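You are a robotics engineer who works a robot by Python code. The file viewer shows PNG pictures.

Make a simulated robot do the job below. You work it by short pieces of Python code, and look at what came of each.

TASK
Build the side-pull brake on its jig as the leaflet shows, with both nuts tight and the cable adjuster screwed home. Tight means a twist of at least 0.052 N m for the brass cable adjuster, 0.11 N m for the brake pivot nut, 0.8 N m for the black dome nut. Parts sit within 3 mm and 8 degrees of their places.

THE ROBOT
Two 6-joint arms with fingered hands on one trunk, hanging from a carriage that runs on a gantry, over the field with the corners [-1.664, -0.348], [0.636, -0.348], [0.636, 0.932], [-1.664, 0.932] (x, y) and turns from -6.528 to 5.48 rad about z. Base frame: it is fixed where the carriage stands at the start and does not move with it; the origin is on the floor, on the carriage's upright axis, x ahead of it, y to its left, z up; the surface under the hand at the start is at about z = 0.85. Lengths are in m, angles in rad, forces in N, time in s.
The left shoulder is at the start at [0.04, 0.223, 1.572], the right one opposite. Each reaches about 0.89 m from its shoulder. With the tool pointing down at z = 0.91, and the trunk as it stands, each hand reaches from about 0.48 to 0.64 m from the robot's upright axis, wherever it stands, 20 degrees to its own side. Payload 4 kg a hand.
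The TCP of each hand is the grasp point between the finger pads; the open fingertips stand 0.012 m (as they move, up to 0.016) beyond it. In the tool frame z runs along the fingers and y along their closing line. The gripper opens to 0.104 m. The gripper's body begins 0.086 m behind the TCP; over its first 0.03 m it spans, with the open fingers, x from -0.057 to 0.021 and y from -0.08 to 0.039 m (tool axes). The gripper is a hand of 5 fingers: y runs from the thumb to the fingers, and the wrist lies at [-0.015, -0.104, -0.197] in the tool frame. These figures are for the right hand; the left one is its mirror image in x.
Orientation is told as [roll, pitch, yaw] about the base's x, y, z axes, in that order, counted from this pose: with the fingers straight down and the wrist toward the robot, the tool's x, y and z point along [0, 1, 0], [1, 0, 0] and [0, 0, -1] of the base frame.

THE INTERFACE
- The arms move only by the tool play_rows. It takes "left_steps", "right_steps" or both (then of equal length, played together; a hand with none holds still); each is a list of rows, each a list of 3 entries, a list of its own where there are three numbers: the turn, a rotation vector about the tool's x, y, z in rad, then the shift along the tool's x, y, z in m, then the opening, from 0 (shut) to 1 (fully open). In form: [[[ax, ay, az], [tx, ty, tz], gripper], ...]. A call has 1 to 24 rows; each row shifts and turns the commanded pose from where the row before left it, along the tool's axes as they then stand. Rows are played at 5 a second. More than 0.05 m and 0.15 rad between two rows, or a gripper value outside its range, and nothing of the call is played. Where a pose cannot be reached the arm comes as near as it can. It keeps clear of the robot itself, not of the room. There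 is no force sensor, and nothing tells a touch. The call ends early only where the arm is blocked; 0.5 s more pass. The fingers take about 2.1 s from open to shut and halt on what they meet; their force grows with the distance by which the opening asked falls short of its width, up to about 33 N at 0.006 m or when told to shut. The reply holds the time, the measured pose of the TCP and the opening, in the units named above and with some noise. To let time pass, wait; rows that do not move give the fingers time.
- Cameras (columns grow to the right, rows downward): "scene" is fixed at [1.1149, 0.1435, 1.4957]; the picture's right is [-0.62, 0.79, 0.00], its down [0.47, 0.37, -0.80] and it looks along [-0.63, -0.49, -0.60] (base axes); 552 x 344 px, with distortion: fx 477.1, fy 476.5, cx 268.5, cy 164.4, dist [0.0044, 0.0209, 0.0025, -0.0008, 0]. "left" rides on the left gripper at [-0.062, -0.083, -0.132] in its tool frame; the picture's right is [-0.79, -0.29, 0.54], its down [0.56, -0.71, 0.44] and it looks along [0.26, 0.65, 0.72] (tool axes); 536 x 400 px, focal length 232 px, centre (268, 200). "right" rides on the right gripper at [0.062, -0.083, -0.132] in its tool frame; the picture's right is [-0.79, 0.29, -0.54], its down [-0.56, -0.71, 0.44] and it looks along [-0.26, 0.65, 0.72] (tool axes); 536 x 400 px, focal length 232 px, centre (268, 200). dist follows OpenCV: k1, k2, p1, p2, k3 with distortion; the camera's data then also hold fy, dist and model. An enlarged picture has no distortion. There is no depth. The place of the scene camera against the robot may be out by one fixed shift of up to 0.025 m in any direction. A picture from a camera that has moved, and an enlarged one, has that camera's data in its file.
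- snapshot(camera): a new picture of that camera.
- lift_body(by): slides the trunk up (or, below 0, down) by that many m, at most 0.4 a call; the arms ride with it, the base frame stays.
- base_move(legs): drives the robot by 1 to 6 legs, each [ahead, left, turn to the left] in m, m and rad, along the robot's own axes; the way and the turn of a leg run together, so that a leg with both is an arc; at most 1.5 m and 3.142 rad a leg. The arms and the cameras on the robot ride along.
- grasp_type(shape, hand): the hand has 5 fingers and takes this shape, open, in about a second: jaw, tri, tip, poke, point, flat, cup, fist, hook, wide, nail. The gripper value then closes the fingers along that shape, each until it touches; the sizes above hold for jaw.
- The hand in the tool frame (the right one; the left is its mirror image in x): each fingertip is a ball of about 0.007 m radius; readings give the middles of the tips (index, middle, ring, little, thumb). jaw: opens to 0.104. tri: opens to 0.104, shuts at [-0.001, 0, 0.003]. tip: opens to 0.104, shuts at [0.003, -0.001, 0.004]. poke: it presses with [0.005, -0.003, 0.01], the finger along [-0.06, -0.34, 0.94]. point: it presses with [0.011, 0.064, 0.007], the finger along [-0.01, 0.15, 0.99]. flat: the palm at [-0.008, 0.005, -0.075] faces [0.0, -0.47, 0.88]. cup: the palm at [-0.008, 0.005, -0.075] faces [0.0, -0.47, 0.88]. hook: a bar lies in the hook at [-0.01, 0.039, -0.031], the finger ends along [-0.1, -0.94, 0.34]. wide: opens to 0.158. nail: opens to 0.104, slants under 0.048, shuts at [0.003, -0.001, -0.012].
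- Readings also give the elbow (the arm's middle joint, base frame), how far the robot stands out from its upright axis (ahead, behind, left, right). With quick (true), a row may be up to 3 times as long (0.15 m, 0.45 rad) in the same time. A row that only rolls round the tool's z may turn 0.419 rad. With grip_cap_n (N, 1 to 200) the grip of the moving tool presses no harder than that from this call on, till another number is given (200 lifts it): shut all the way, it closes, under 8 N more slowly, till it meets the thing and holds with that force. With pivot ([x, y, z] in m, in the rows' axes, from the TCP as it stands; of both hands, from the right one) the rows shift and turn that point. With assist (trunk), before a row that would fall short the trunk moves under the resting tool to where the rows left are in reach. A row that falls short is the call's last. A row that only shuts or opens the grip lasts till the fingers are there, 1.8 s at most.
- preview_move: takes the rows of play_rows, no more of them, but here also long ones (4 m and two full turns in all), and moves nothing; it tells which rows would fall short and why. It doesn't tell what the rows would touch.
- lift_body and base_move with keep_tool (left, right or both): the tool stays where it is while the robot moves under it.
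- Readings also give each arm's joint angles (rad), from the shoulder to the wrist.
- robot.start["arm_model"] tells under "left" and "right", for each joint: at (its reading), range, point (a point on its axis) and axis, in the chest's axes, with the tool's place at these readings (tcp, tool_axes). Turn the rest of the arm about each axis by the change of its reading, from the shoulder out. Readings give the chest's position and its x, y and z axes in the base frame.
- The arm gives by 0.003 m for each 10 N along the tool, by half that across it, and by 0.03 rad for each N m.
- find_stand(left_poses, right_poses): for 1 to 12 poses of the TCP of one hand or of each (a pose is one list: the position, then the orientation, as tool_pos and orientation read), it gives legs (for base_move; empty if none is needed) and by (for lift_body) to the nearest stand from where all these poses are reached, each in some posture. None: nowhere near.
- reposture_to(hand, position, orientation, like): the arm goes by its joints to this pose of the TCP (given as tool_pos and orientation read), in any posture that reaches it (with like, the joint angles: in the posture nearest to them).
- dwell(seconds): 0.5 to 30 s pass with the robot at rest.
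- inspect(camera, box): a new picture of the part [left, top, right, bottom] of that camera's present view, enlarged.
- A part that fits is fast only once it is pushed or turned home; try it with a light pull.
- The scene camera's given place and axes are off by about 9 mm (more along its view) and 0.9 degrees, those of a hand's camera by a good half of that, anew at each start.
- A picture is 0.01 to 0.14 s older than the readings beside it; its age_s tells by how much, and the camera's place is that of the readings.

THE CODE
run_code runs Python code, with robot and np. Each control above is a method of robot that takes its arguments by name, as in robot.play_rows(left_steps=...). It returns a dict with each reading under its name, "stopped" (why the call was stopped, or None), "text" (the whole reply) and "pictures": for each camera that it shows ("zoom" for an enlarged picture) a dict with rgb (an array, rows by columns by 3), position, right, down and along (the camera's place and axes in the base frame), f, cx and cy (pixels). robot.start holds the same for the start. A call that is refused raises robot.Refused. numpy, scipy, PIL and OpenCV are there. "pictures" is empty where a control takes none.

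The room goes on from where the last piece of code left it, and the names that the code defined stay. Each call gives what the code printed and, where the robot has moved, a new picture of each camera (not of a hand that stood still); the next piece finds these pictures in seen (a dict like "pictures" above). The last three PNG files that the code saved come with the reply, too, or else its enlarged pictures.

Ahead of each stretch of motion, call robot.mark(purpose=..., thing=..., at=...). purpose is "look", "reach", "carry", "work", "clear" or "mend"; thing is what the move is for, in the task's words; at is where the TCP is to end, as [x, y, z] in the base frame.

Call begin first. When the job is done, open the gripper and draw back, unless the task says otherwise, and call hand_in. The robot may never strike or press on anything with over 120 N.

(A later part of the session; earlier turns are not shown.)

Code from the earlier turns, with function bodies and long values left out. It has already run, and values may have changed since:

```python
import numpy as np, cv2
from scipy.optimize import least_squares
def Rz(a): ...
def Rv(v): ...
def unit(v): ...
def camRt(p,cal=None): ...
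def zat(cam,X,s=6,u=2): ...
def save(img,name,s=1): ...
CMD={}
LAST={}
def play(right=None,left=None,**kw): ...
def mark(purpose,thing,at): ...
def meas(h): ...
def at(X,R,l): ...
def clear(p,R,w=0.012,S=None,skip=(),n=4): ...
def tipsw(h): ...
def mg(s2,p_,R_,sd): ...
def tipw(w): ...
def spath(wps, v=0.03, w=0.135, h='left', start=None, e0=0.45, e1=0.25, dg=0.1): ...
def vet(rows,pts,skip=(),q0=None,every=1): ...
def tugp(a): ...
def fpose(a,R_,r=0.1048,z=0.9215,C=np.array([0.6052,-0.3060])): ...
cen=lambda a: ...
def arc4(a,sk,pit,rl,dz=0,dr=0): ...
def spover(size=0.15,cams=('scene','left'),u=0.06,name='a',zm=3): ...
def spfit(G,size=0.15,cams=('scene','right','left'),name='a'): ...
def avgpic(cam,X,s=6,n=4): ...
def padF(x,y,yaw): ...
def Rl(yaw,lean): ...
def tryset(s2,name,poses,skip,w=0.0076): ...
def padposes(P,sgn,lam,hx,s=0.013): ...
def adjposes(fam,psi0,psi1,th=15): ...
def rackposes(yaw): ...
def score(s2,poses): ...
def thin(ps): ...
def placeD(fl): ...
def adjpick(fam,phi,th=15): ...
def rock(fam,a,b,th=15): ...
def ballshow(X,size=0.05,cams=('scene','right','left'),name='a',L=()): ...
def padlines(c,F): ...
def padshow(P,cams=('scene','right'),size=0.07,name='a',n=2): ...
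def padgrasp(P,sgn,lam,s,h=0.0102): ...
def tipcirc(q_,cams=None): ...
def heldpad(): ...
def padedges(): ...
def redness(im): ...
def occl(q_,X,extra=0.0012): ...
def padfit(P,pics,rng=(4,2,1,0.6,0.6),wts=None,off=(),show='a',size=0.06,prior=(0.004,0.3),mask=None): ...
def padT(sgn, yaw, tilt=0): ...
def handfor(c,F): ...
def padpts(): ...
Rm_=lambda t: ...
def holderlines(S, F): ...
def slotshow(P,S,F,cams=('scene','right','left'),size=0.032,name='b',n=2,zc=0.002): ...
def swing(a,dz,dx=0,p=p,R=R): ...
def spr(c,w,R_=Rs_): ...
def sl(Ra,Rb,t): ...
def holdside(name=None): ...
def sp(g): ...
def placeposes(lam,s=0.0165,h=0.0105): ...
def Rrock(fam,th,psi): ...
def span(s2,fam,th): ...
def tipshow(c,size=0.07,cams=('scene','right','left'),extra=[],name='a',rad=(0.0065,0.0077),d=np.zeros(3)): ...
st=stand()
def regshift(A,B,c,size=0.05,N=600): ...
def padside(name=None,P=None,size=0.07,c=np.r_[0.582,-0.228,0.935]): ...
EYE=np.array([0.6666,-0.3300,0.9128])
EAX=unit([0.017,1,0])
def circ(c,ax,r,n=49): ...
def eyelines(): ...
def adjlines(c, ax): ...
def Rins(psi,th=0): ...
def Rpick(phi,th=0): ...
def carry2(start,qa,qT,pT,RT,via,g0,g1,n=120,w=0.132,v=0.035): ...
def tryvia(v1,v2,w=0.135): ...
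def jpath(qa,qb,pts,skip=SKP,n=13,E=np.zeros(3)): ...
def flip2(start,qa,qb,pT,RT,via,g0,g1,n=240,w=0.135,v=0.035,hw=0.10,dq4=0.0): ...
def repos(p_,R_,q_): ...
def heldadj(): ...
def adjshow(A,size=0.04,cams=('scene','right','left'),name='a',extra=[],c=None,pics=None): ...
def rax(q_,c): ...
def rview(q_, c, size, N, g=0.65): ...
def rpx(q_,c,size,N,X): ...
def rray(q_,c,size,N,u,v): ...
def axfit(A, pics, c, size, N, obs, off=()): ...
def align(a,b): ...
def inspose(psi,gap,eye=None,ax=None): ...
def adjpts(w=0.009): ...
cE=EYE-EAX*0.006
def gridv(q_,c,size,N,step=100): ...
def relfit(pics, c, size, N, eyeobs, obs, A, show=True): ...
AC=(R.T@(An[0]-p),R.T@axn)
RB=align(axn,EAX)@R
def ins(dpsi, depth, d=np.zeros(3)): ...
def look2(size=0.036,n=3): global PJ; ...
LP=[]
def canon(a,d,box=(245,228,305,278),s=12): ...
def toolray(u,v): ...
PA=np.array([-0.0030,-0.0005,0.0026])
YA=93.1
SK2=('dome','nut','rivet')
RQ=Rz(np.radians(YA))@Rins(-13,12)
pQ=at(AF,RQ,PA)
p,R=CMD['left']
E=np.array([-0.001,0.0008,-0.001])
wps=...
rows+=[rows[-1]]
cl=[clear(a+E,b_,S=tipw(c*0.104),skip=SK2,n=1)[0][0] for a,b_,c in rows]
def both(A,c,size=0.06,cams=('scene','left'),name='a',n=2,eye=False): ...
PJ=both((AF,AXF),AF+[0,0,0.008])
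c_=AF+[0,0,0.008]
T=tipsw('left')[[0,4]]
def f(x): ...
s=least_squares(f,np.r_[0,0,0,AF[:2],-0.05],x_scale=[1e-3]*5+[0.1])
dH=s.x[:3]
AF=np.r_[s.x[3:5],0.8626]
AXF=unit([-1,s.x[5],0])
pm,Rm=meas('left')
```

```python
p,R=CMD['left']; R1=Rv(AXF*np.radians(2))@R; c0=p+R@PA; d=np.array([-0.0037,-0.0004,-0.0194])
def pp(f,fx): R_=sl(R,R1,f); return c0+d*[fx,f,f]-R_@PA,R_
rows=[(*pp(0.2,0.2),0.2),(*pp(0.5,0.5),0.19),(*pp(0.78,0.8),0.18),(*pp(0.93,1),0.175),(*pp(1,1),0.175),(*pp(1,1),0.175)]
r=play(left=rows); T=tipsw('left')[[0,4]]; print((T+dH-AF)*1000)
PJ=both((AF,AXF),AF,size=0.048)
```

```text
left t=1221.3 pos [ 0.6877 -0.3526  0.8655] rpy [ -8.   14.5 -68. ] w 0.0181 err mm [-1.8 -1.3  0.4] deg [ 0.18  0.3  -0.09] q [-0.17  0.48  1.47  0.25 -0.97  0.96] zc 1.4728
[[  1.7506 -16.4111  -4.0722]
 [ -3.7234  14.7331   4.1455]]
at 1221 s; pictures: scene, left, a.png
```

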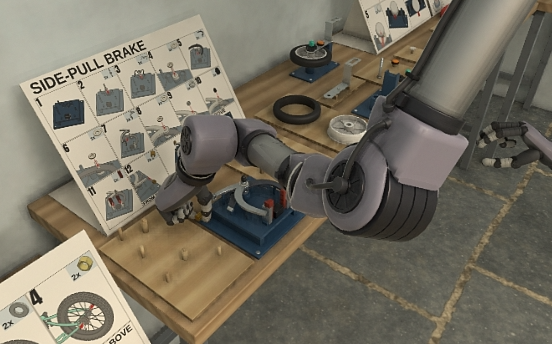

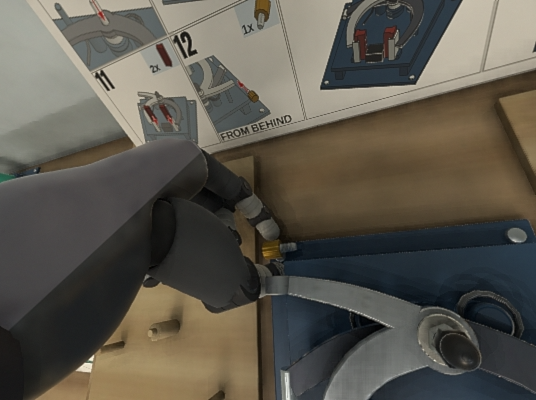

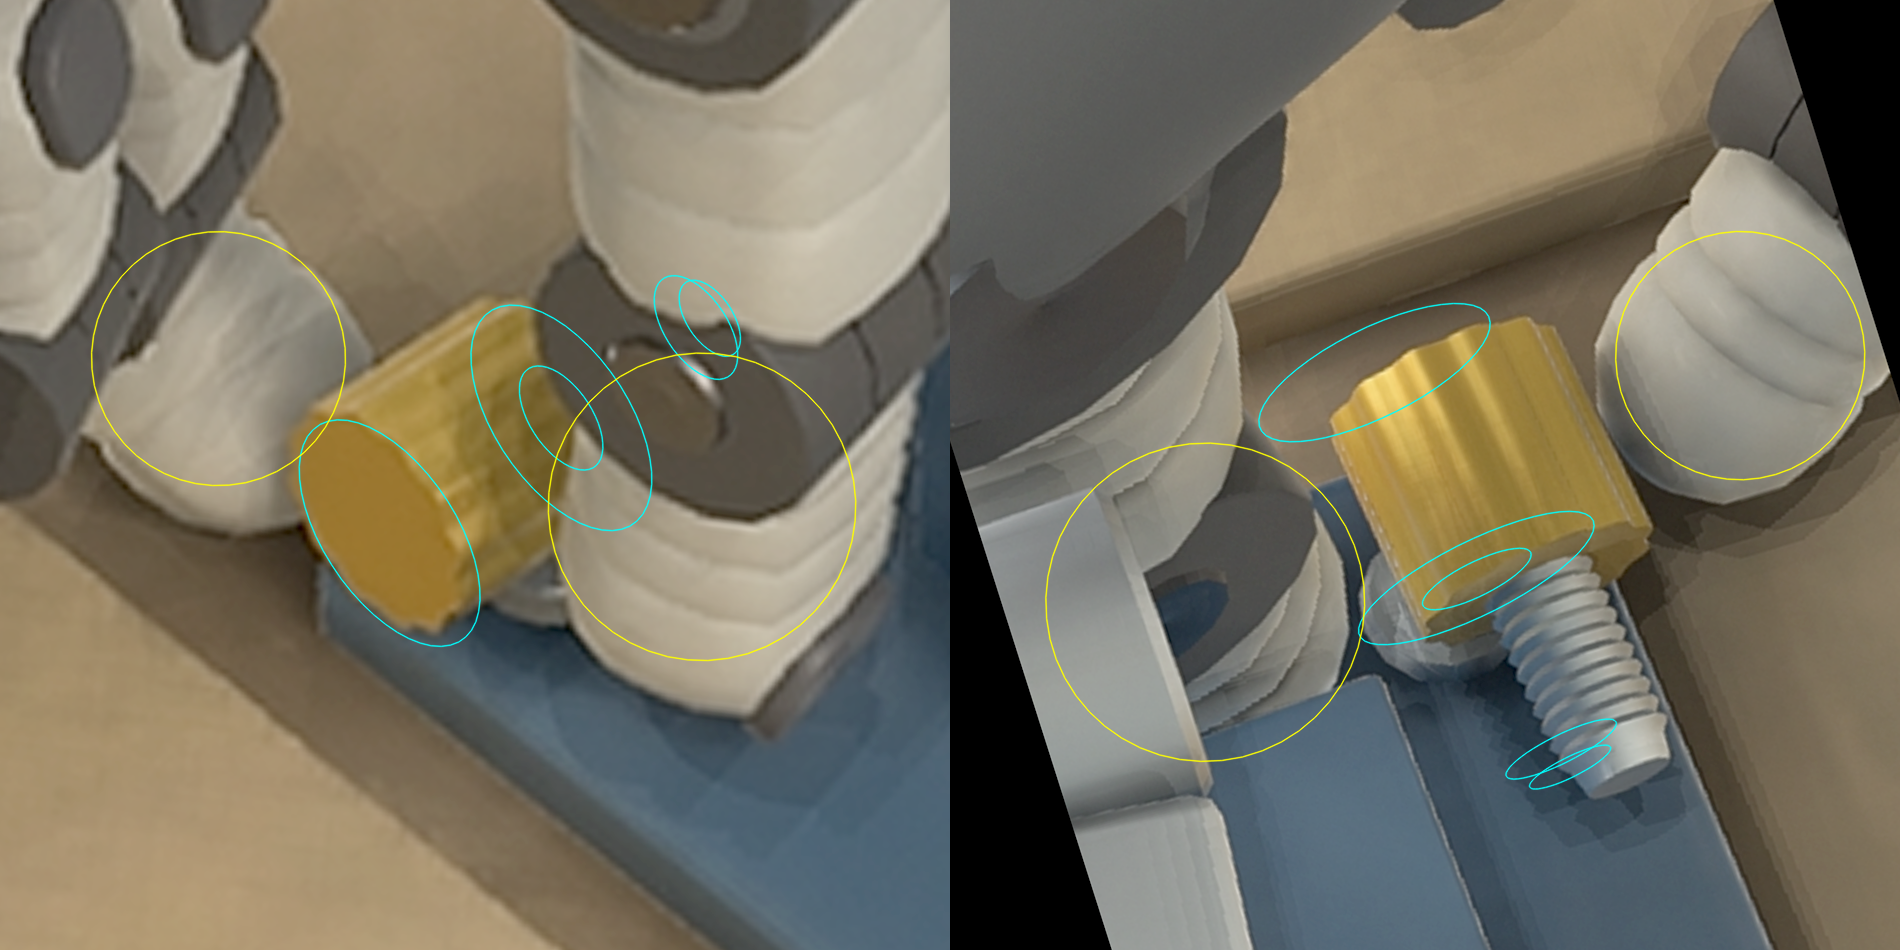

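```python
c_=AF.copy(); T=tipsw('left')[[0,4]]; pm,Rm=meas('left')
def f(x):
    d=x[:3]; A=np.r_[x[3:5],x[6]]; ax=unit([-1,x[5],0]); r=[]
    for X,i,uv,w in ((T[0]+d,0,(240,395),0.5),(T[1]+d,0,(718,552),0.5),(A-ax*0.0061,0,(376,520),1),(A+ax*0.0061-d,1,(590,585),1),(A+ax*0.017-d,1,(680,772),1)):
        r+=list((rpx(PJ[i],c_,0.048,950,X)[0]-uv)/19.8*w)
    return np.r_[r,d*50,(x[6]-0.8626)*1000]
s=least_squares(f,np.r_[0,0,0,AF[:2],-0.05,0.8626],x_scale=[1e-3]*5+[0.1,1e-3]); print((s.x[:3]*1000).round(1),s.x[3:].round(4),s.fun.round(2))
A_=np.r_[s.x[3:5],s.x[6]]; print('head in tool',(Rm.T@(A_-pm-s.x[:3])*1000).round(1), (Rm.T@unit([-1,s.x[5],0])).round(3)); print(np.array(LAST['left_fingertips'])[[0,4]])
def canonnow(s=14,box=(245,225,310,285)):
    q=robot.inspect(camera='left',box=[235,218,325,285])['pictures']['zoom']; return canon(q['rgb'],q,box=box,s=s)
f_,a_,d_=LP[-5]; save(np.hstack([canon(a_,d_,box=(245,225,310,285),s=14),canonnow()]),'a')
```

```text
[ 1.1  2.5 -0.3] [ 0.6842 -0.3501 -0.0236  0.8626] [-0.18  0.04 -0.01 -0.15  0.1   0.04  0.09 -0.27 -0.03  0.18  0.06  0.12 -0.01 -0.01]
head in tool [-3.9 -1.   3.5] [-0.914 -0.341  0.218]
[[-0.0068  0.0145  0.004 ]
 [-0.0003 -0.0175  0.0029]]
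at 1221 s; pictures: a.png
```

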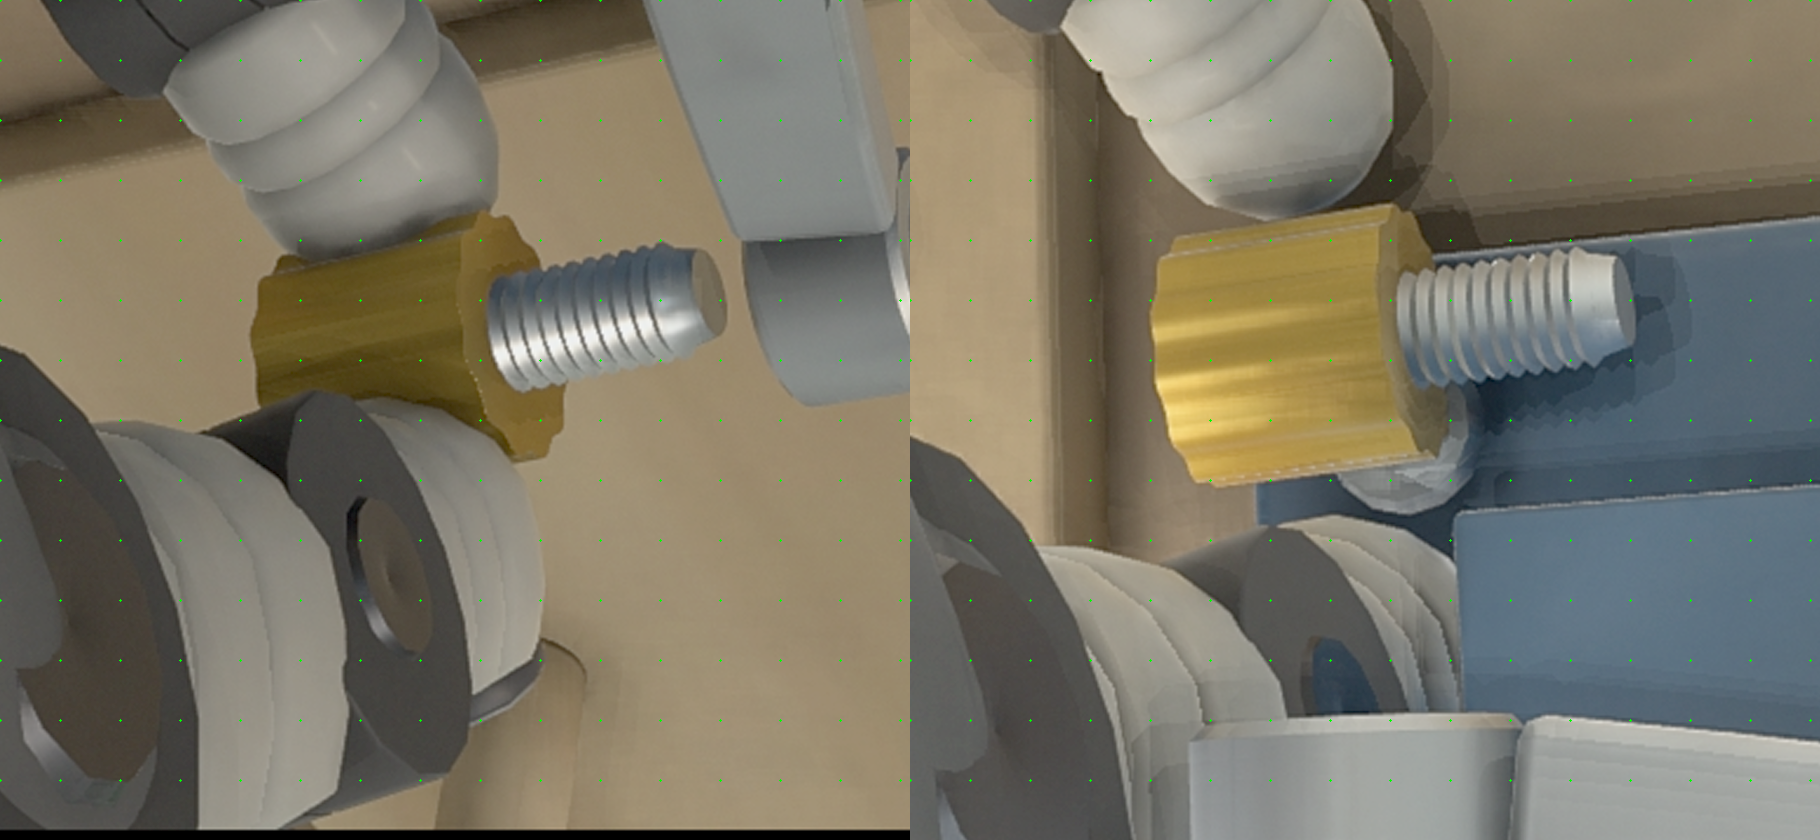

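```python
p,R=CMD['left']; p1=p+[-0.0004,0,0]
r=play(left=[(p1,R,0.16),(p1,R,0.0)],grip_cap_n=4); print(LAST['left_width'],np.array(LAST['left_fingertips'])[[0,4]])
C0=canonnow()
r=play(left=[(p1+d,R,0.0) for d in ([0,0,0.002],[0.001,-0.0005,0.007],[0.003,-0.002,0.015],[0.004,-0.003,0.021])]); print(LAST['left_width'],np.array(LAST['left_fingertips'])[[0,4]])
C1=canonnow(); save(np.hstack([C0,C1]),'b')
PJ=both(None,CMD['left'][0]+CMD['left'][1]@PA,size=0.048)
```

```text
left t=1222.4 pos [ 0.6878 -0.3525  0.8653] rpy [ -8.   14.6 -68. ] w 0.0169 err mm [-1.4 -1.2  0.2] deg [ 0.19  0.3  -0.09] q [-0.17  0.48  1.47  0.25 -0.97  0.96] zc 1.4728
0.0169 [[-0.0075  0.0115  0.003 ]
 [-0.0002 -0.0126  0.002 ]]
left t=1223.6 pos [ 0.6918 -0.3545  0.8865] rpy [ -8.   14.6 -68. ] w 0.0169 err mm [-1.4 -0.3  0.4] deg [ 0.22  0.28 -0.09] q [-0.19  0.52  1.55  0.28 -1.02  0.98] zc 1.4728
0.0169 [[-0.0075  0.0115  0.003 ]
 [-0.0002 -0.0126  0.002 ]]
at 1224 s; pictures: scene, left, b.png, a.png
```

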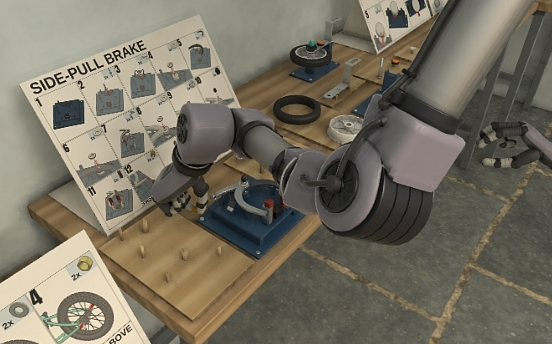

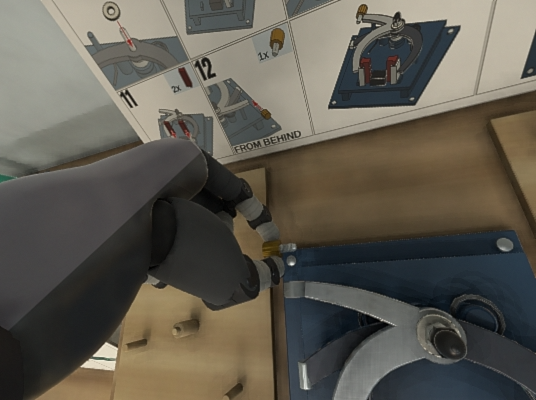

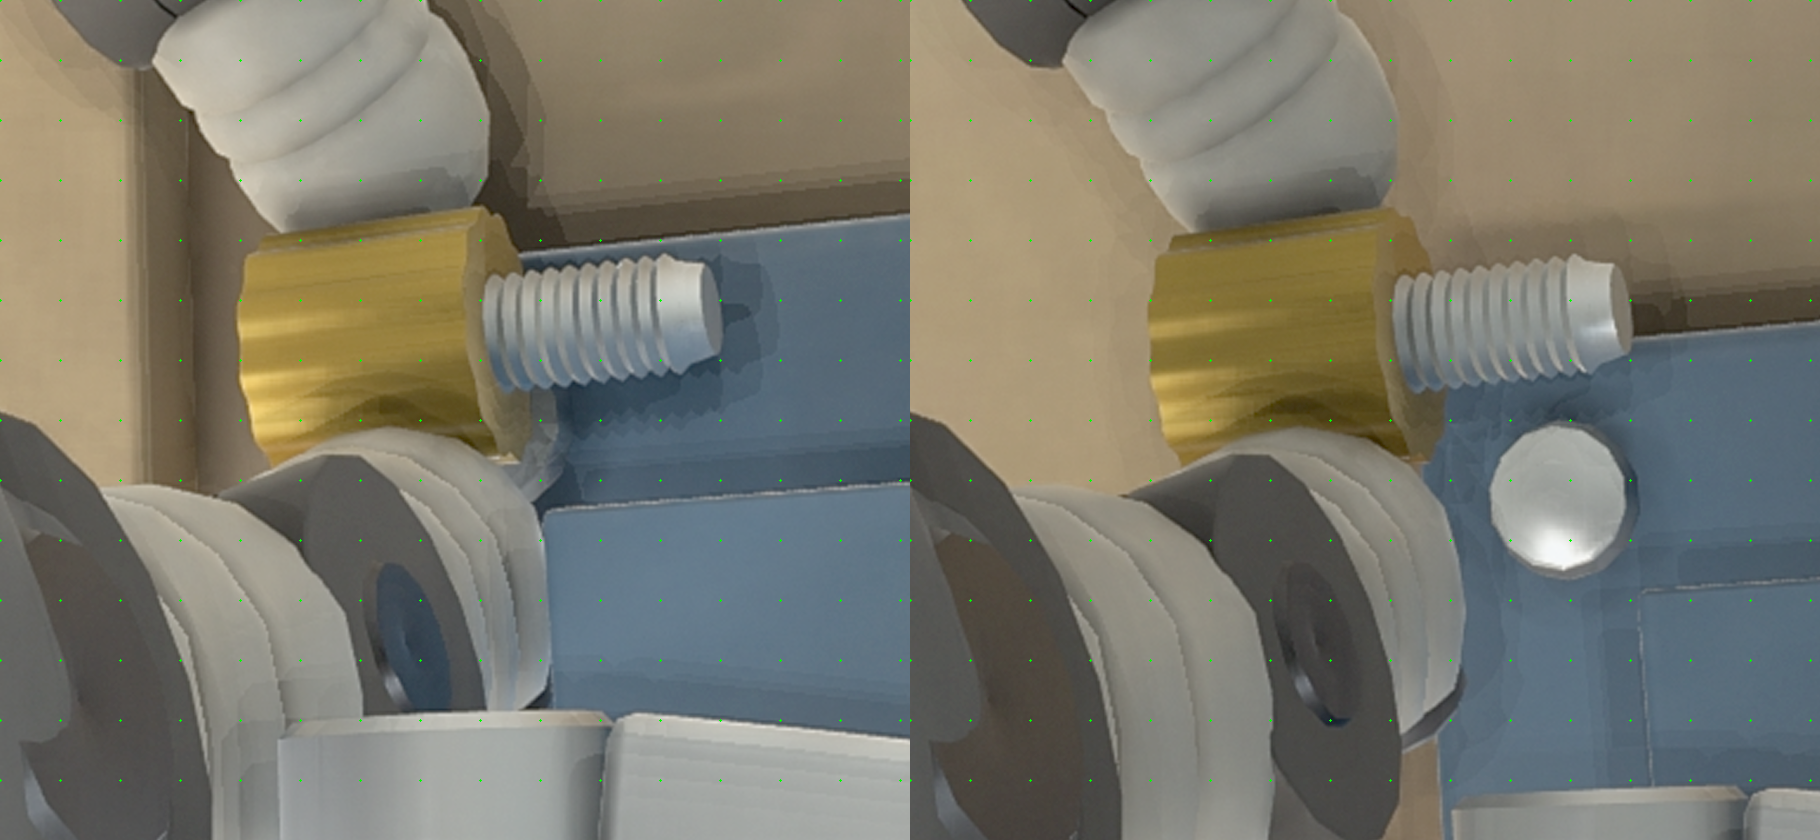

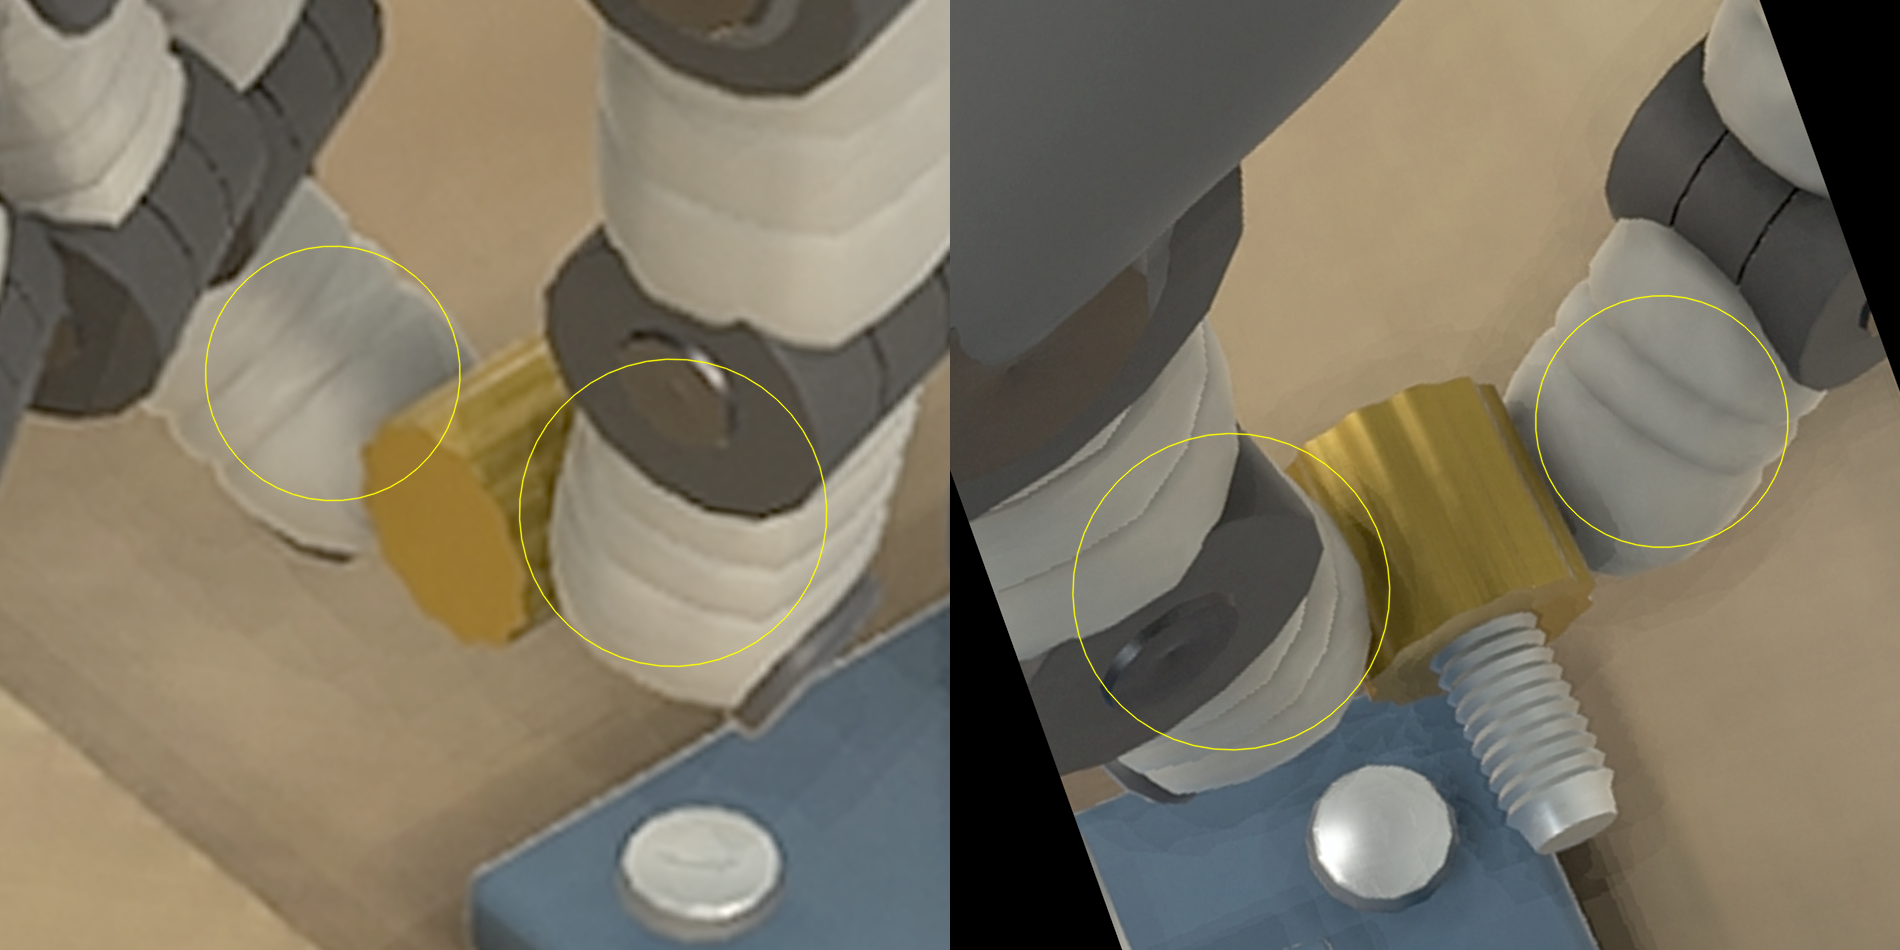

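```python
Et=RB@(AC[0]-np.array([-0.0030,-0.0012,0.0037])); print('true minus commanded',Et.round(4))
AH=(np.array([-0.0035,-0.0012,0.0035]),unit([-0.918,-0.325,0.218]))
def inspose(psi,gap):
    R0_=Rins(0,12); R_=Rv(EAX*np.radians(psi))@align(R0_@AH[1],EAX)@R0_; return EYE-EAX*(0.017+gap)-R_@AH[0],R_
PSI0=-70; pg_,Rg_=inspose(PSI0,0.005); Et=np.array([0.0003,0.0028,-0.0012]); p,R=CMD['left']
wps=[(p+[0.003,-0.006,0.022],sl(R,Rg_,0.12),0.0),(np.array([0.678,-0.366,0.922]),sl(R,Rg_,0.55),0.0),(pg_-Et+[0.001,-0.006,0.002],sl(R,Rg_,0.94),0.0),(pg_-Et,Rg_,0.0)]
rows=spath(wps,v=0.012,w=0.125); rows+=[rows[-1]]
q_=vet([(a+Et,b_,c) for a,b_,c in rows],lambda g:adjpts(0.012),skip=SK2)
print([(round(float(mg(st,*inspose(x,0),q_ if x<-30 else [0,0.6,1.5,0.9,-1.4,-0.9])[0]),2)) for x in range(-80,40,10)])
```

```text
true minus commanded [ 0.0009  0.0033 -0.0011]
19 rows, step [0.01  0.119] min margin 0.28 q end [ 0.34  0.11  0.94 -0.47 -1.53 -0.7 ]
  clear [(10.5, 'plate'), (14.0, 'eye'), (17.0, 'eye'), (18.0, 'eye'), (18.0, 'eye'), (17.5, 'eye'), (17.0, 'eye'), (16.1, 'eye'), (15.0, 'eye'), (13.8, 'eye'), (12.7, 'eye'), (11.7, 'eye'), (10.9, 'eye'), (10.2, 'eye'), (9.7, 'eye'), (9.1, 'eye'), (5.5, 'eye'), (3.5, 'eye'), (3.5, 'eye')]
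[0.24, 0.28, 0.34, 0.41, 0.43, 0.48, 0.57, 0.67, 0.73, 0.73, 0.63, -1.0]
at 1224 s; pictures: none, as the robot has not moved
```

```python
mark('carry','brass cable adjuster',pg_); r=play(left=rows); print(LAST['left_width'],np.array(LAST['left_fingertips'])[[0,4]])
C0=C1; C1=canonnow(); save(np.hstack([C0,C1]),'b'); look2(n=4)
```

```text
left t=1227.6 pos [ 0.6607 -0.3566  0.9144] rpy [  36.3   65.7 -128.9] w 0.0169 err mm [-2.7  2.5 -0.5] deg [-0.   -0.23 -0.15] q [ 0.35  0.11  0.93 -0.48 -1.52 -0.71] zc 1.4728
0.0169 [[-0.006   0.0107  0.0027]
 [-0.0002 -0.0126  0.002 ]]
at 1228 s; pictures: scene, left, b.png, a.png
```

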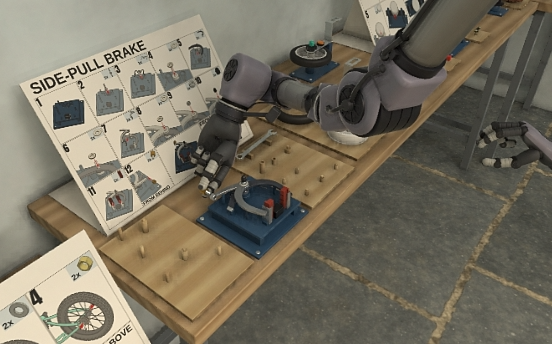

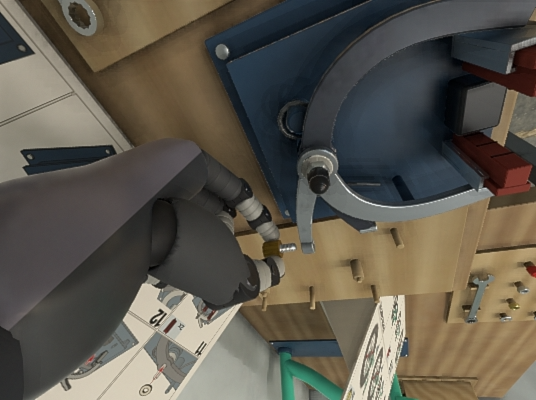

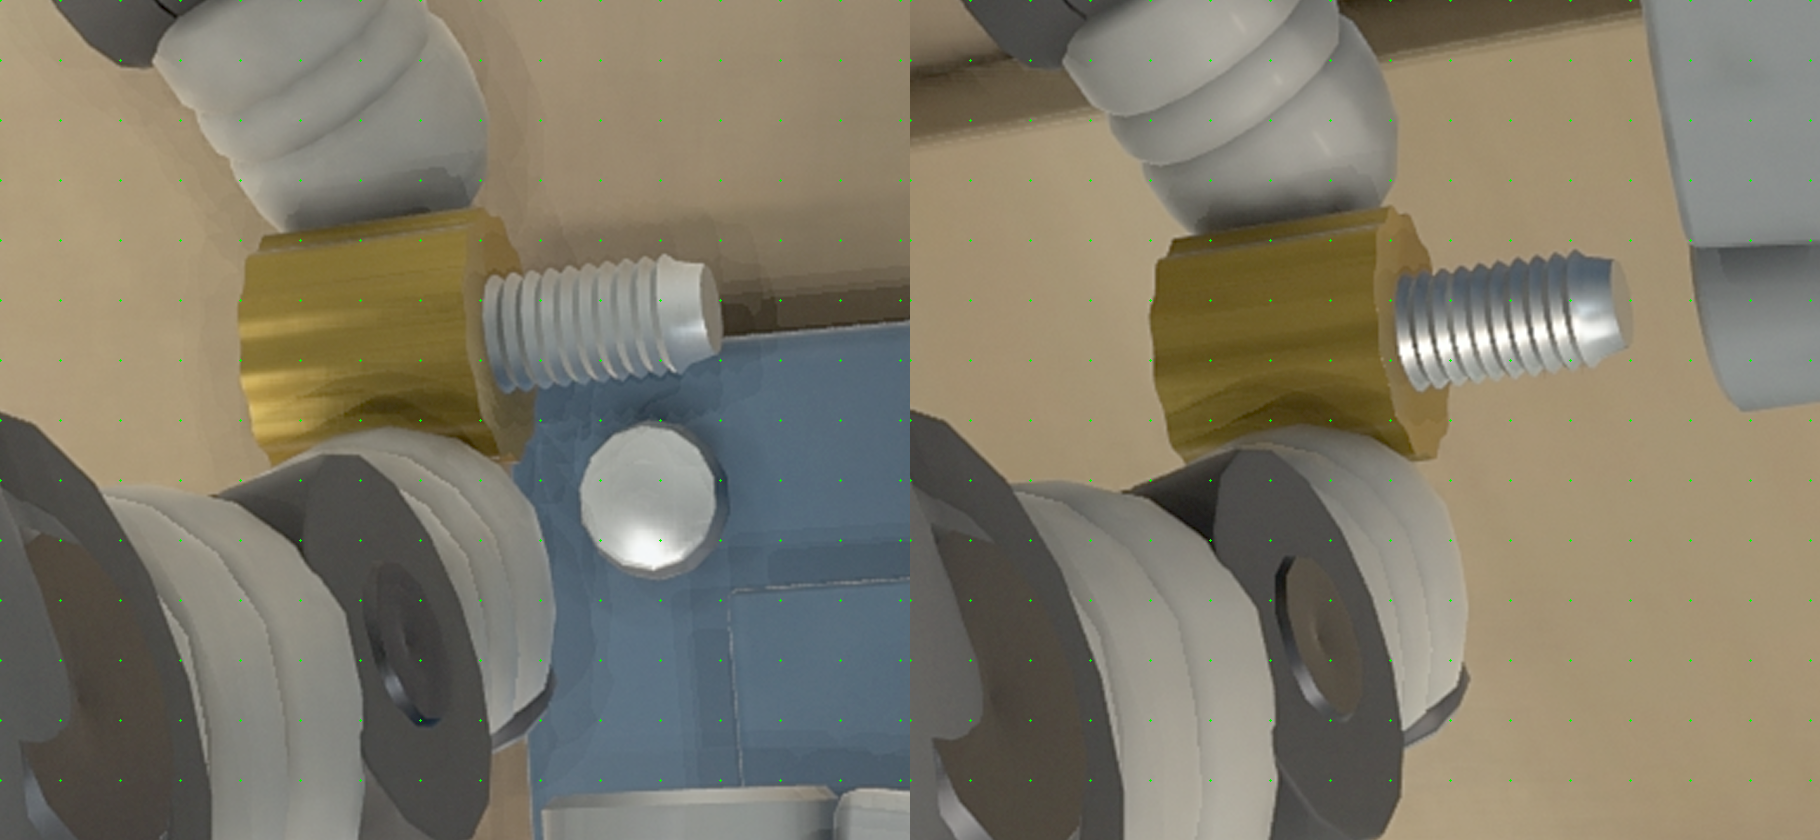

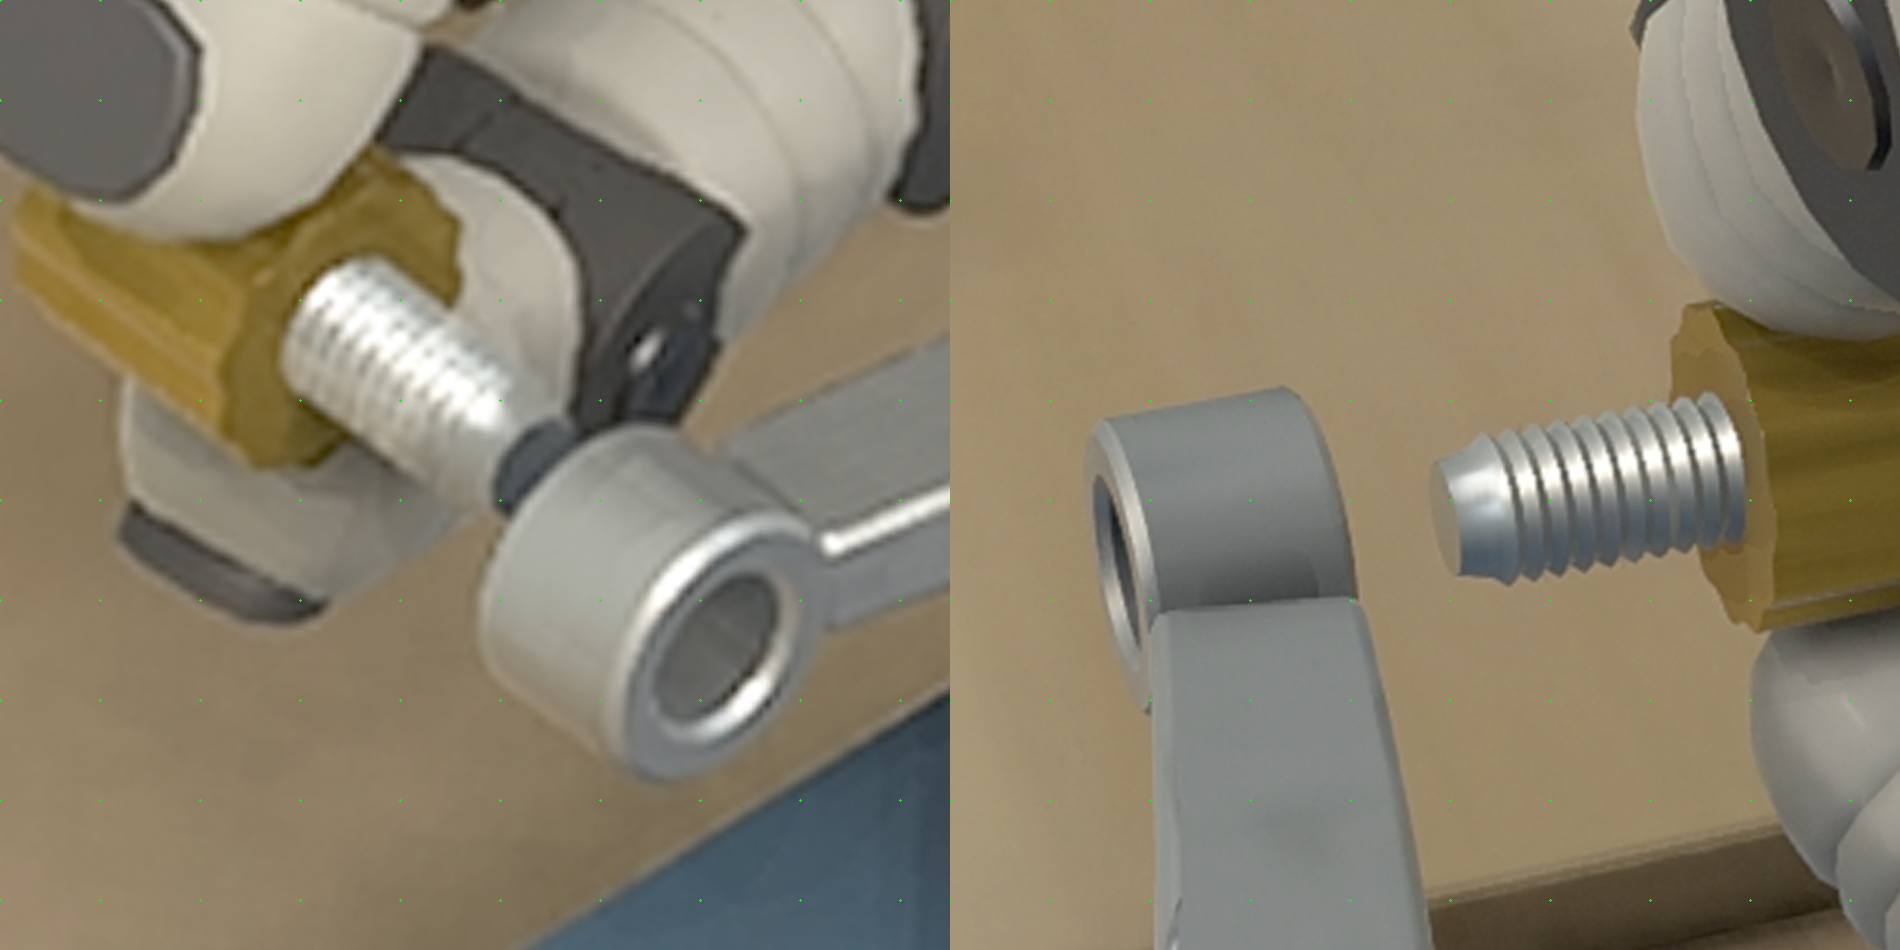

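```python
An=relfit(PJ,cE,0.036,950,[(722,653),(170,568)],[(0,0.0061,338,316),(0,0.017,540,472),(1,0.0061,774,466),(1,0.017,496,517)],(EYE-EAX*0.022,EAX))
```

```text
eye off px [[-1. -2.]
 [57. 29.]]
d [-1.43  0.83  1.35] off [] res [ 0.2   0.14 -0.24 -0.19 -0.05 -0.13  0.    0.17]
tip in eye frame mm [-1.42 -4.21  0.63] head [ -1.45 -21.19   1.35] axis deg x,z [ 0.1 -2.4]
at 1228 s; pictures: a.png
```

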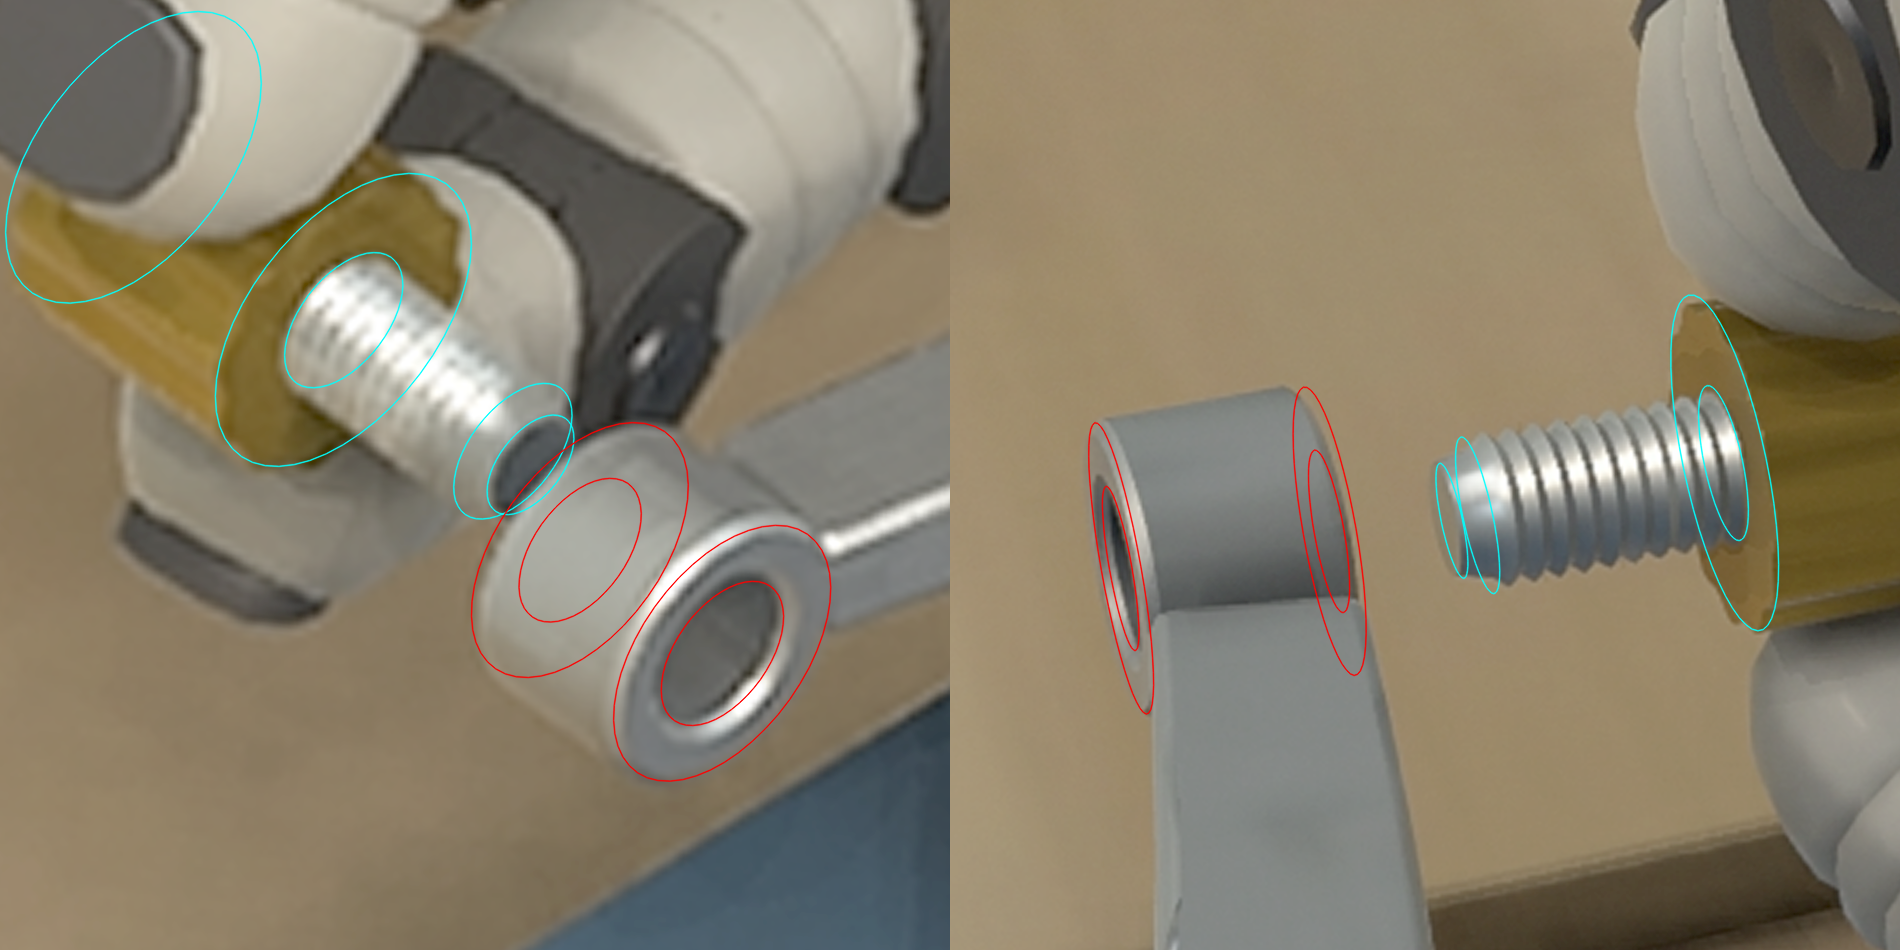

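```python
p,R=CMD['left']; axn=unit(An[1]*0.9+EAX*0.1)
AC=(R.T@(An[0]-p),R.T@axn); RB=align(axn,EAX)@R
a1=ins(0,-0.0022); rows=[(p+(a1[0]-p)*0.5,sl(R,RB,0.5),0.0),a1,ins(0,-0.0010),ins(0,-0.0010)]
mark('work','brass cable adjuster, started in the eye',ins(0,0.002)[0]); r=play(left=rows)
def look3(depth,size=0.036,n=3,eo=None):
    global PJ
    PJ=[avgpic('scene',cE,6,n),zat('left',cE,6,2)]; save(np.hstack([gridv(q_,cE,size,950) for q_ in PJ]),'a')
look2(n=4)
```

```text
left t=1228.6 pos [ 0.6629 -0.3548  0.9124] rpy [  32.2   66.9 -132.6] w 0.0148 err mm [-2.1  1.1 -0.9] deg [-0.18  0.21 -0.23] q [ 0.36  0.11  0.92 -0.46 -1.54 -0.73] zc 1.4728
at 1229 s; pictures: scene, left, a.png
```

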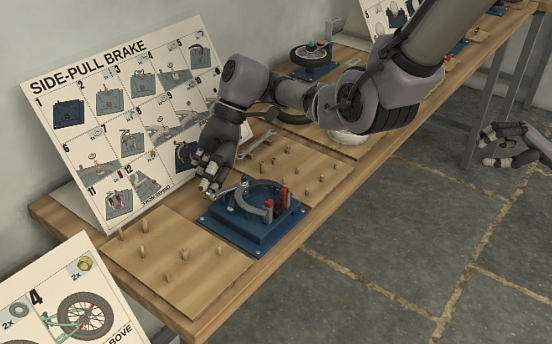

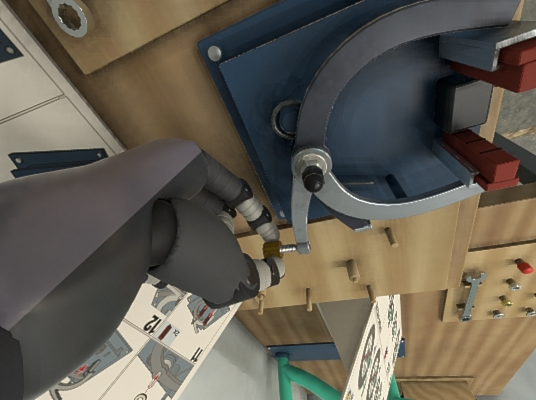

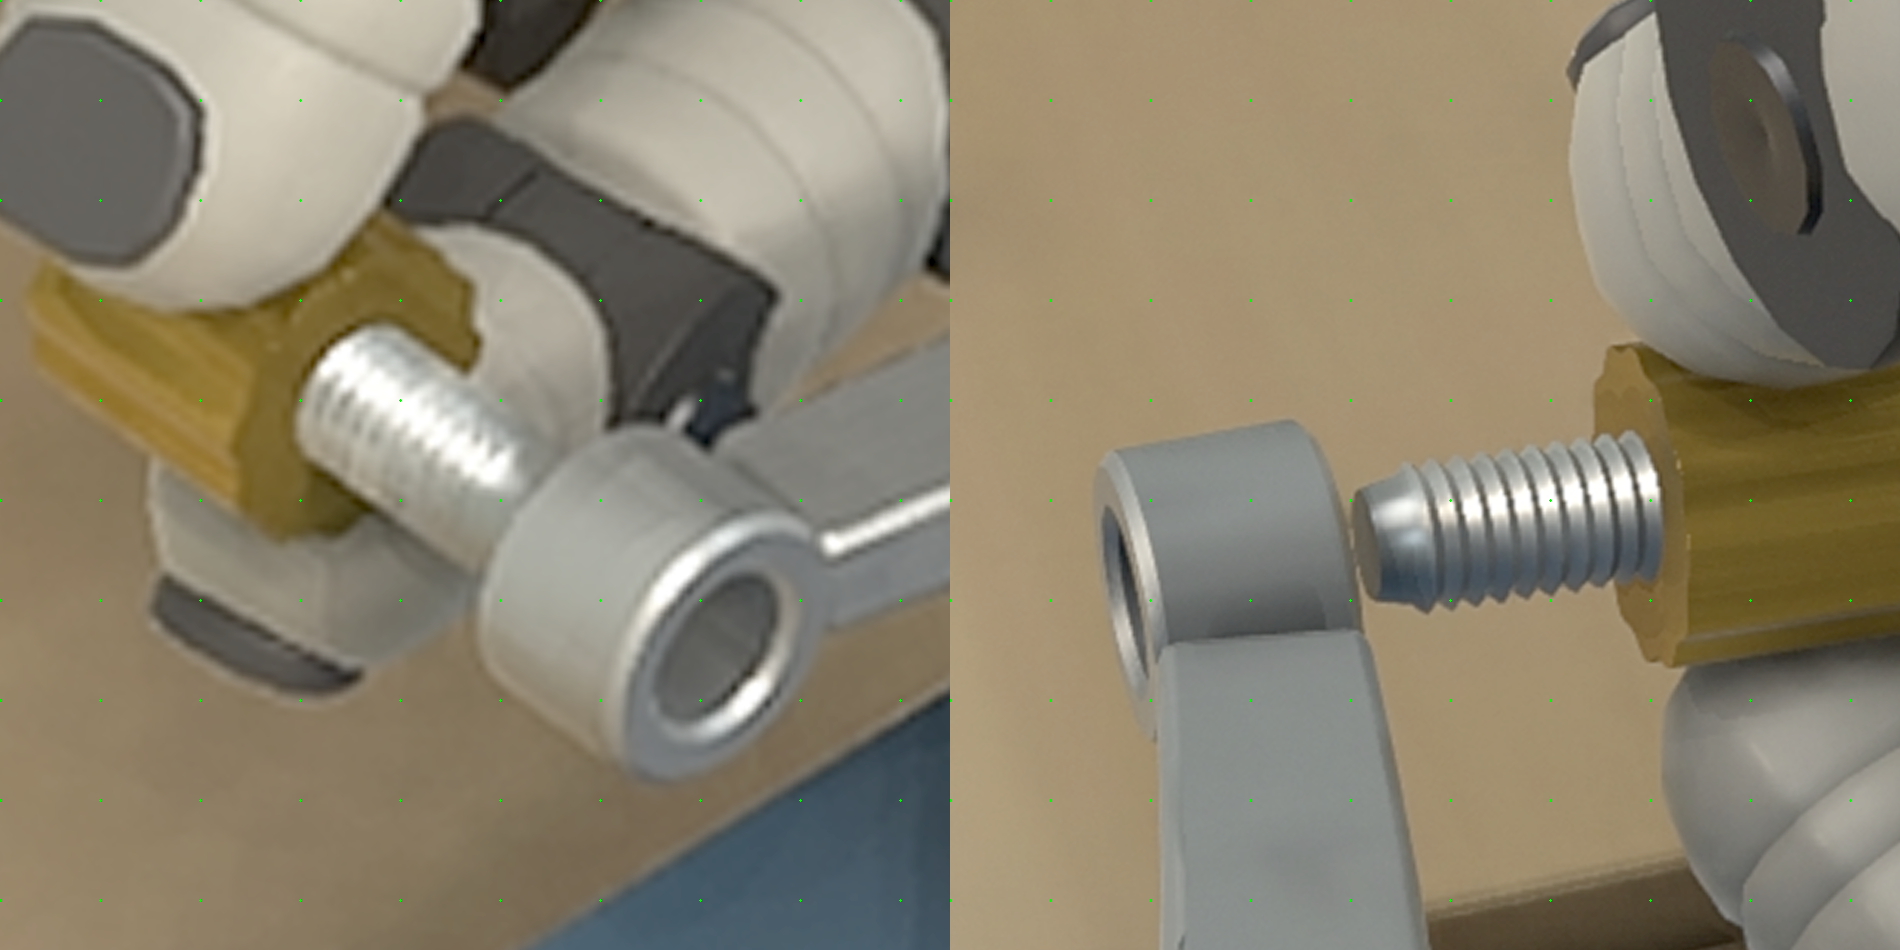

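```python
An=relfit(PJ,cE,0.036,950,[(722,653),(178,598)],[(0,0.0061,354,386),(0,0.017,556,543),(1,0.0061,690,503),(1,0.017,417,542)],(EYE-EAX*0.018,EAX))
```

```text
eye off px [[-1. -2.]
 [65. 59.]]
d [ 0.17 -0.23  0.41] off [] res [ 0.29  0.25 -0.25 -0.2   0.1  -0.24 -0.07  0.2 ]
tip in eye frame mm [ 0.44 -1.23  0.07] head [  0.17 -18.22   0.41] axis deg x,z [ 0.9 -1.2]
at 1229 s; pictures: a.png
```

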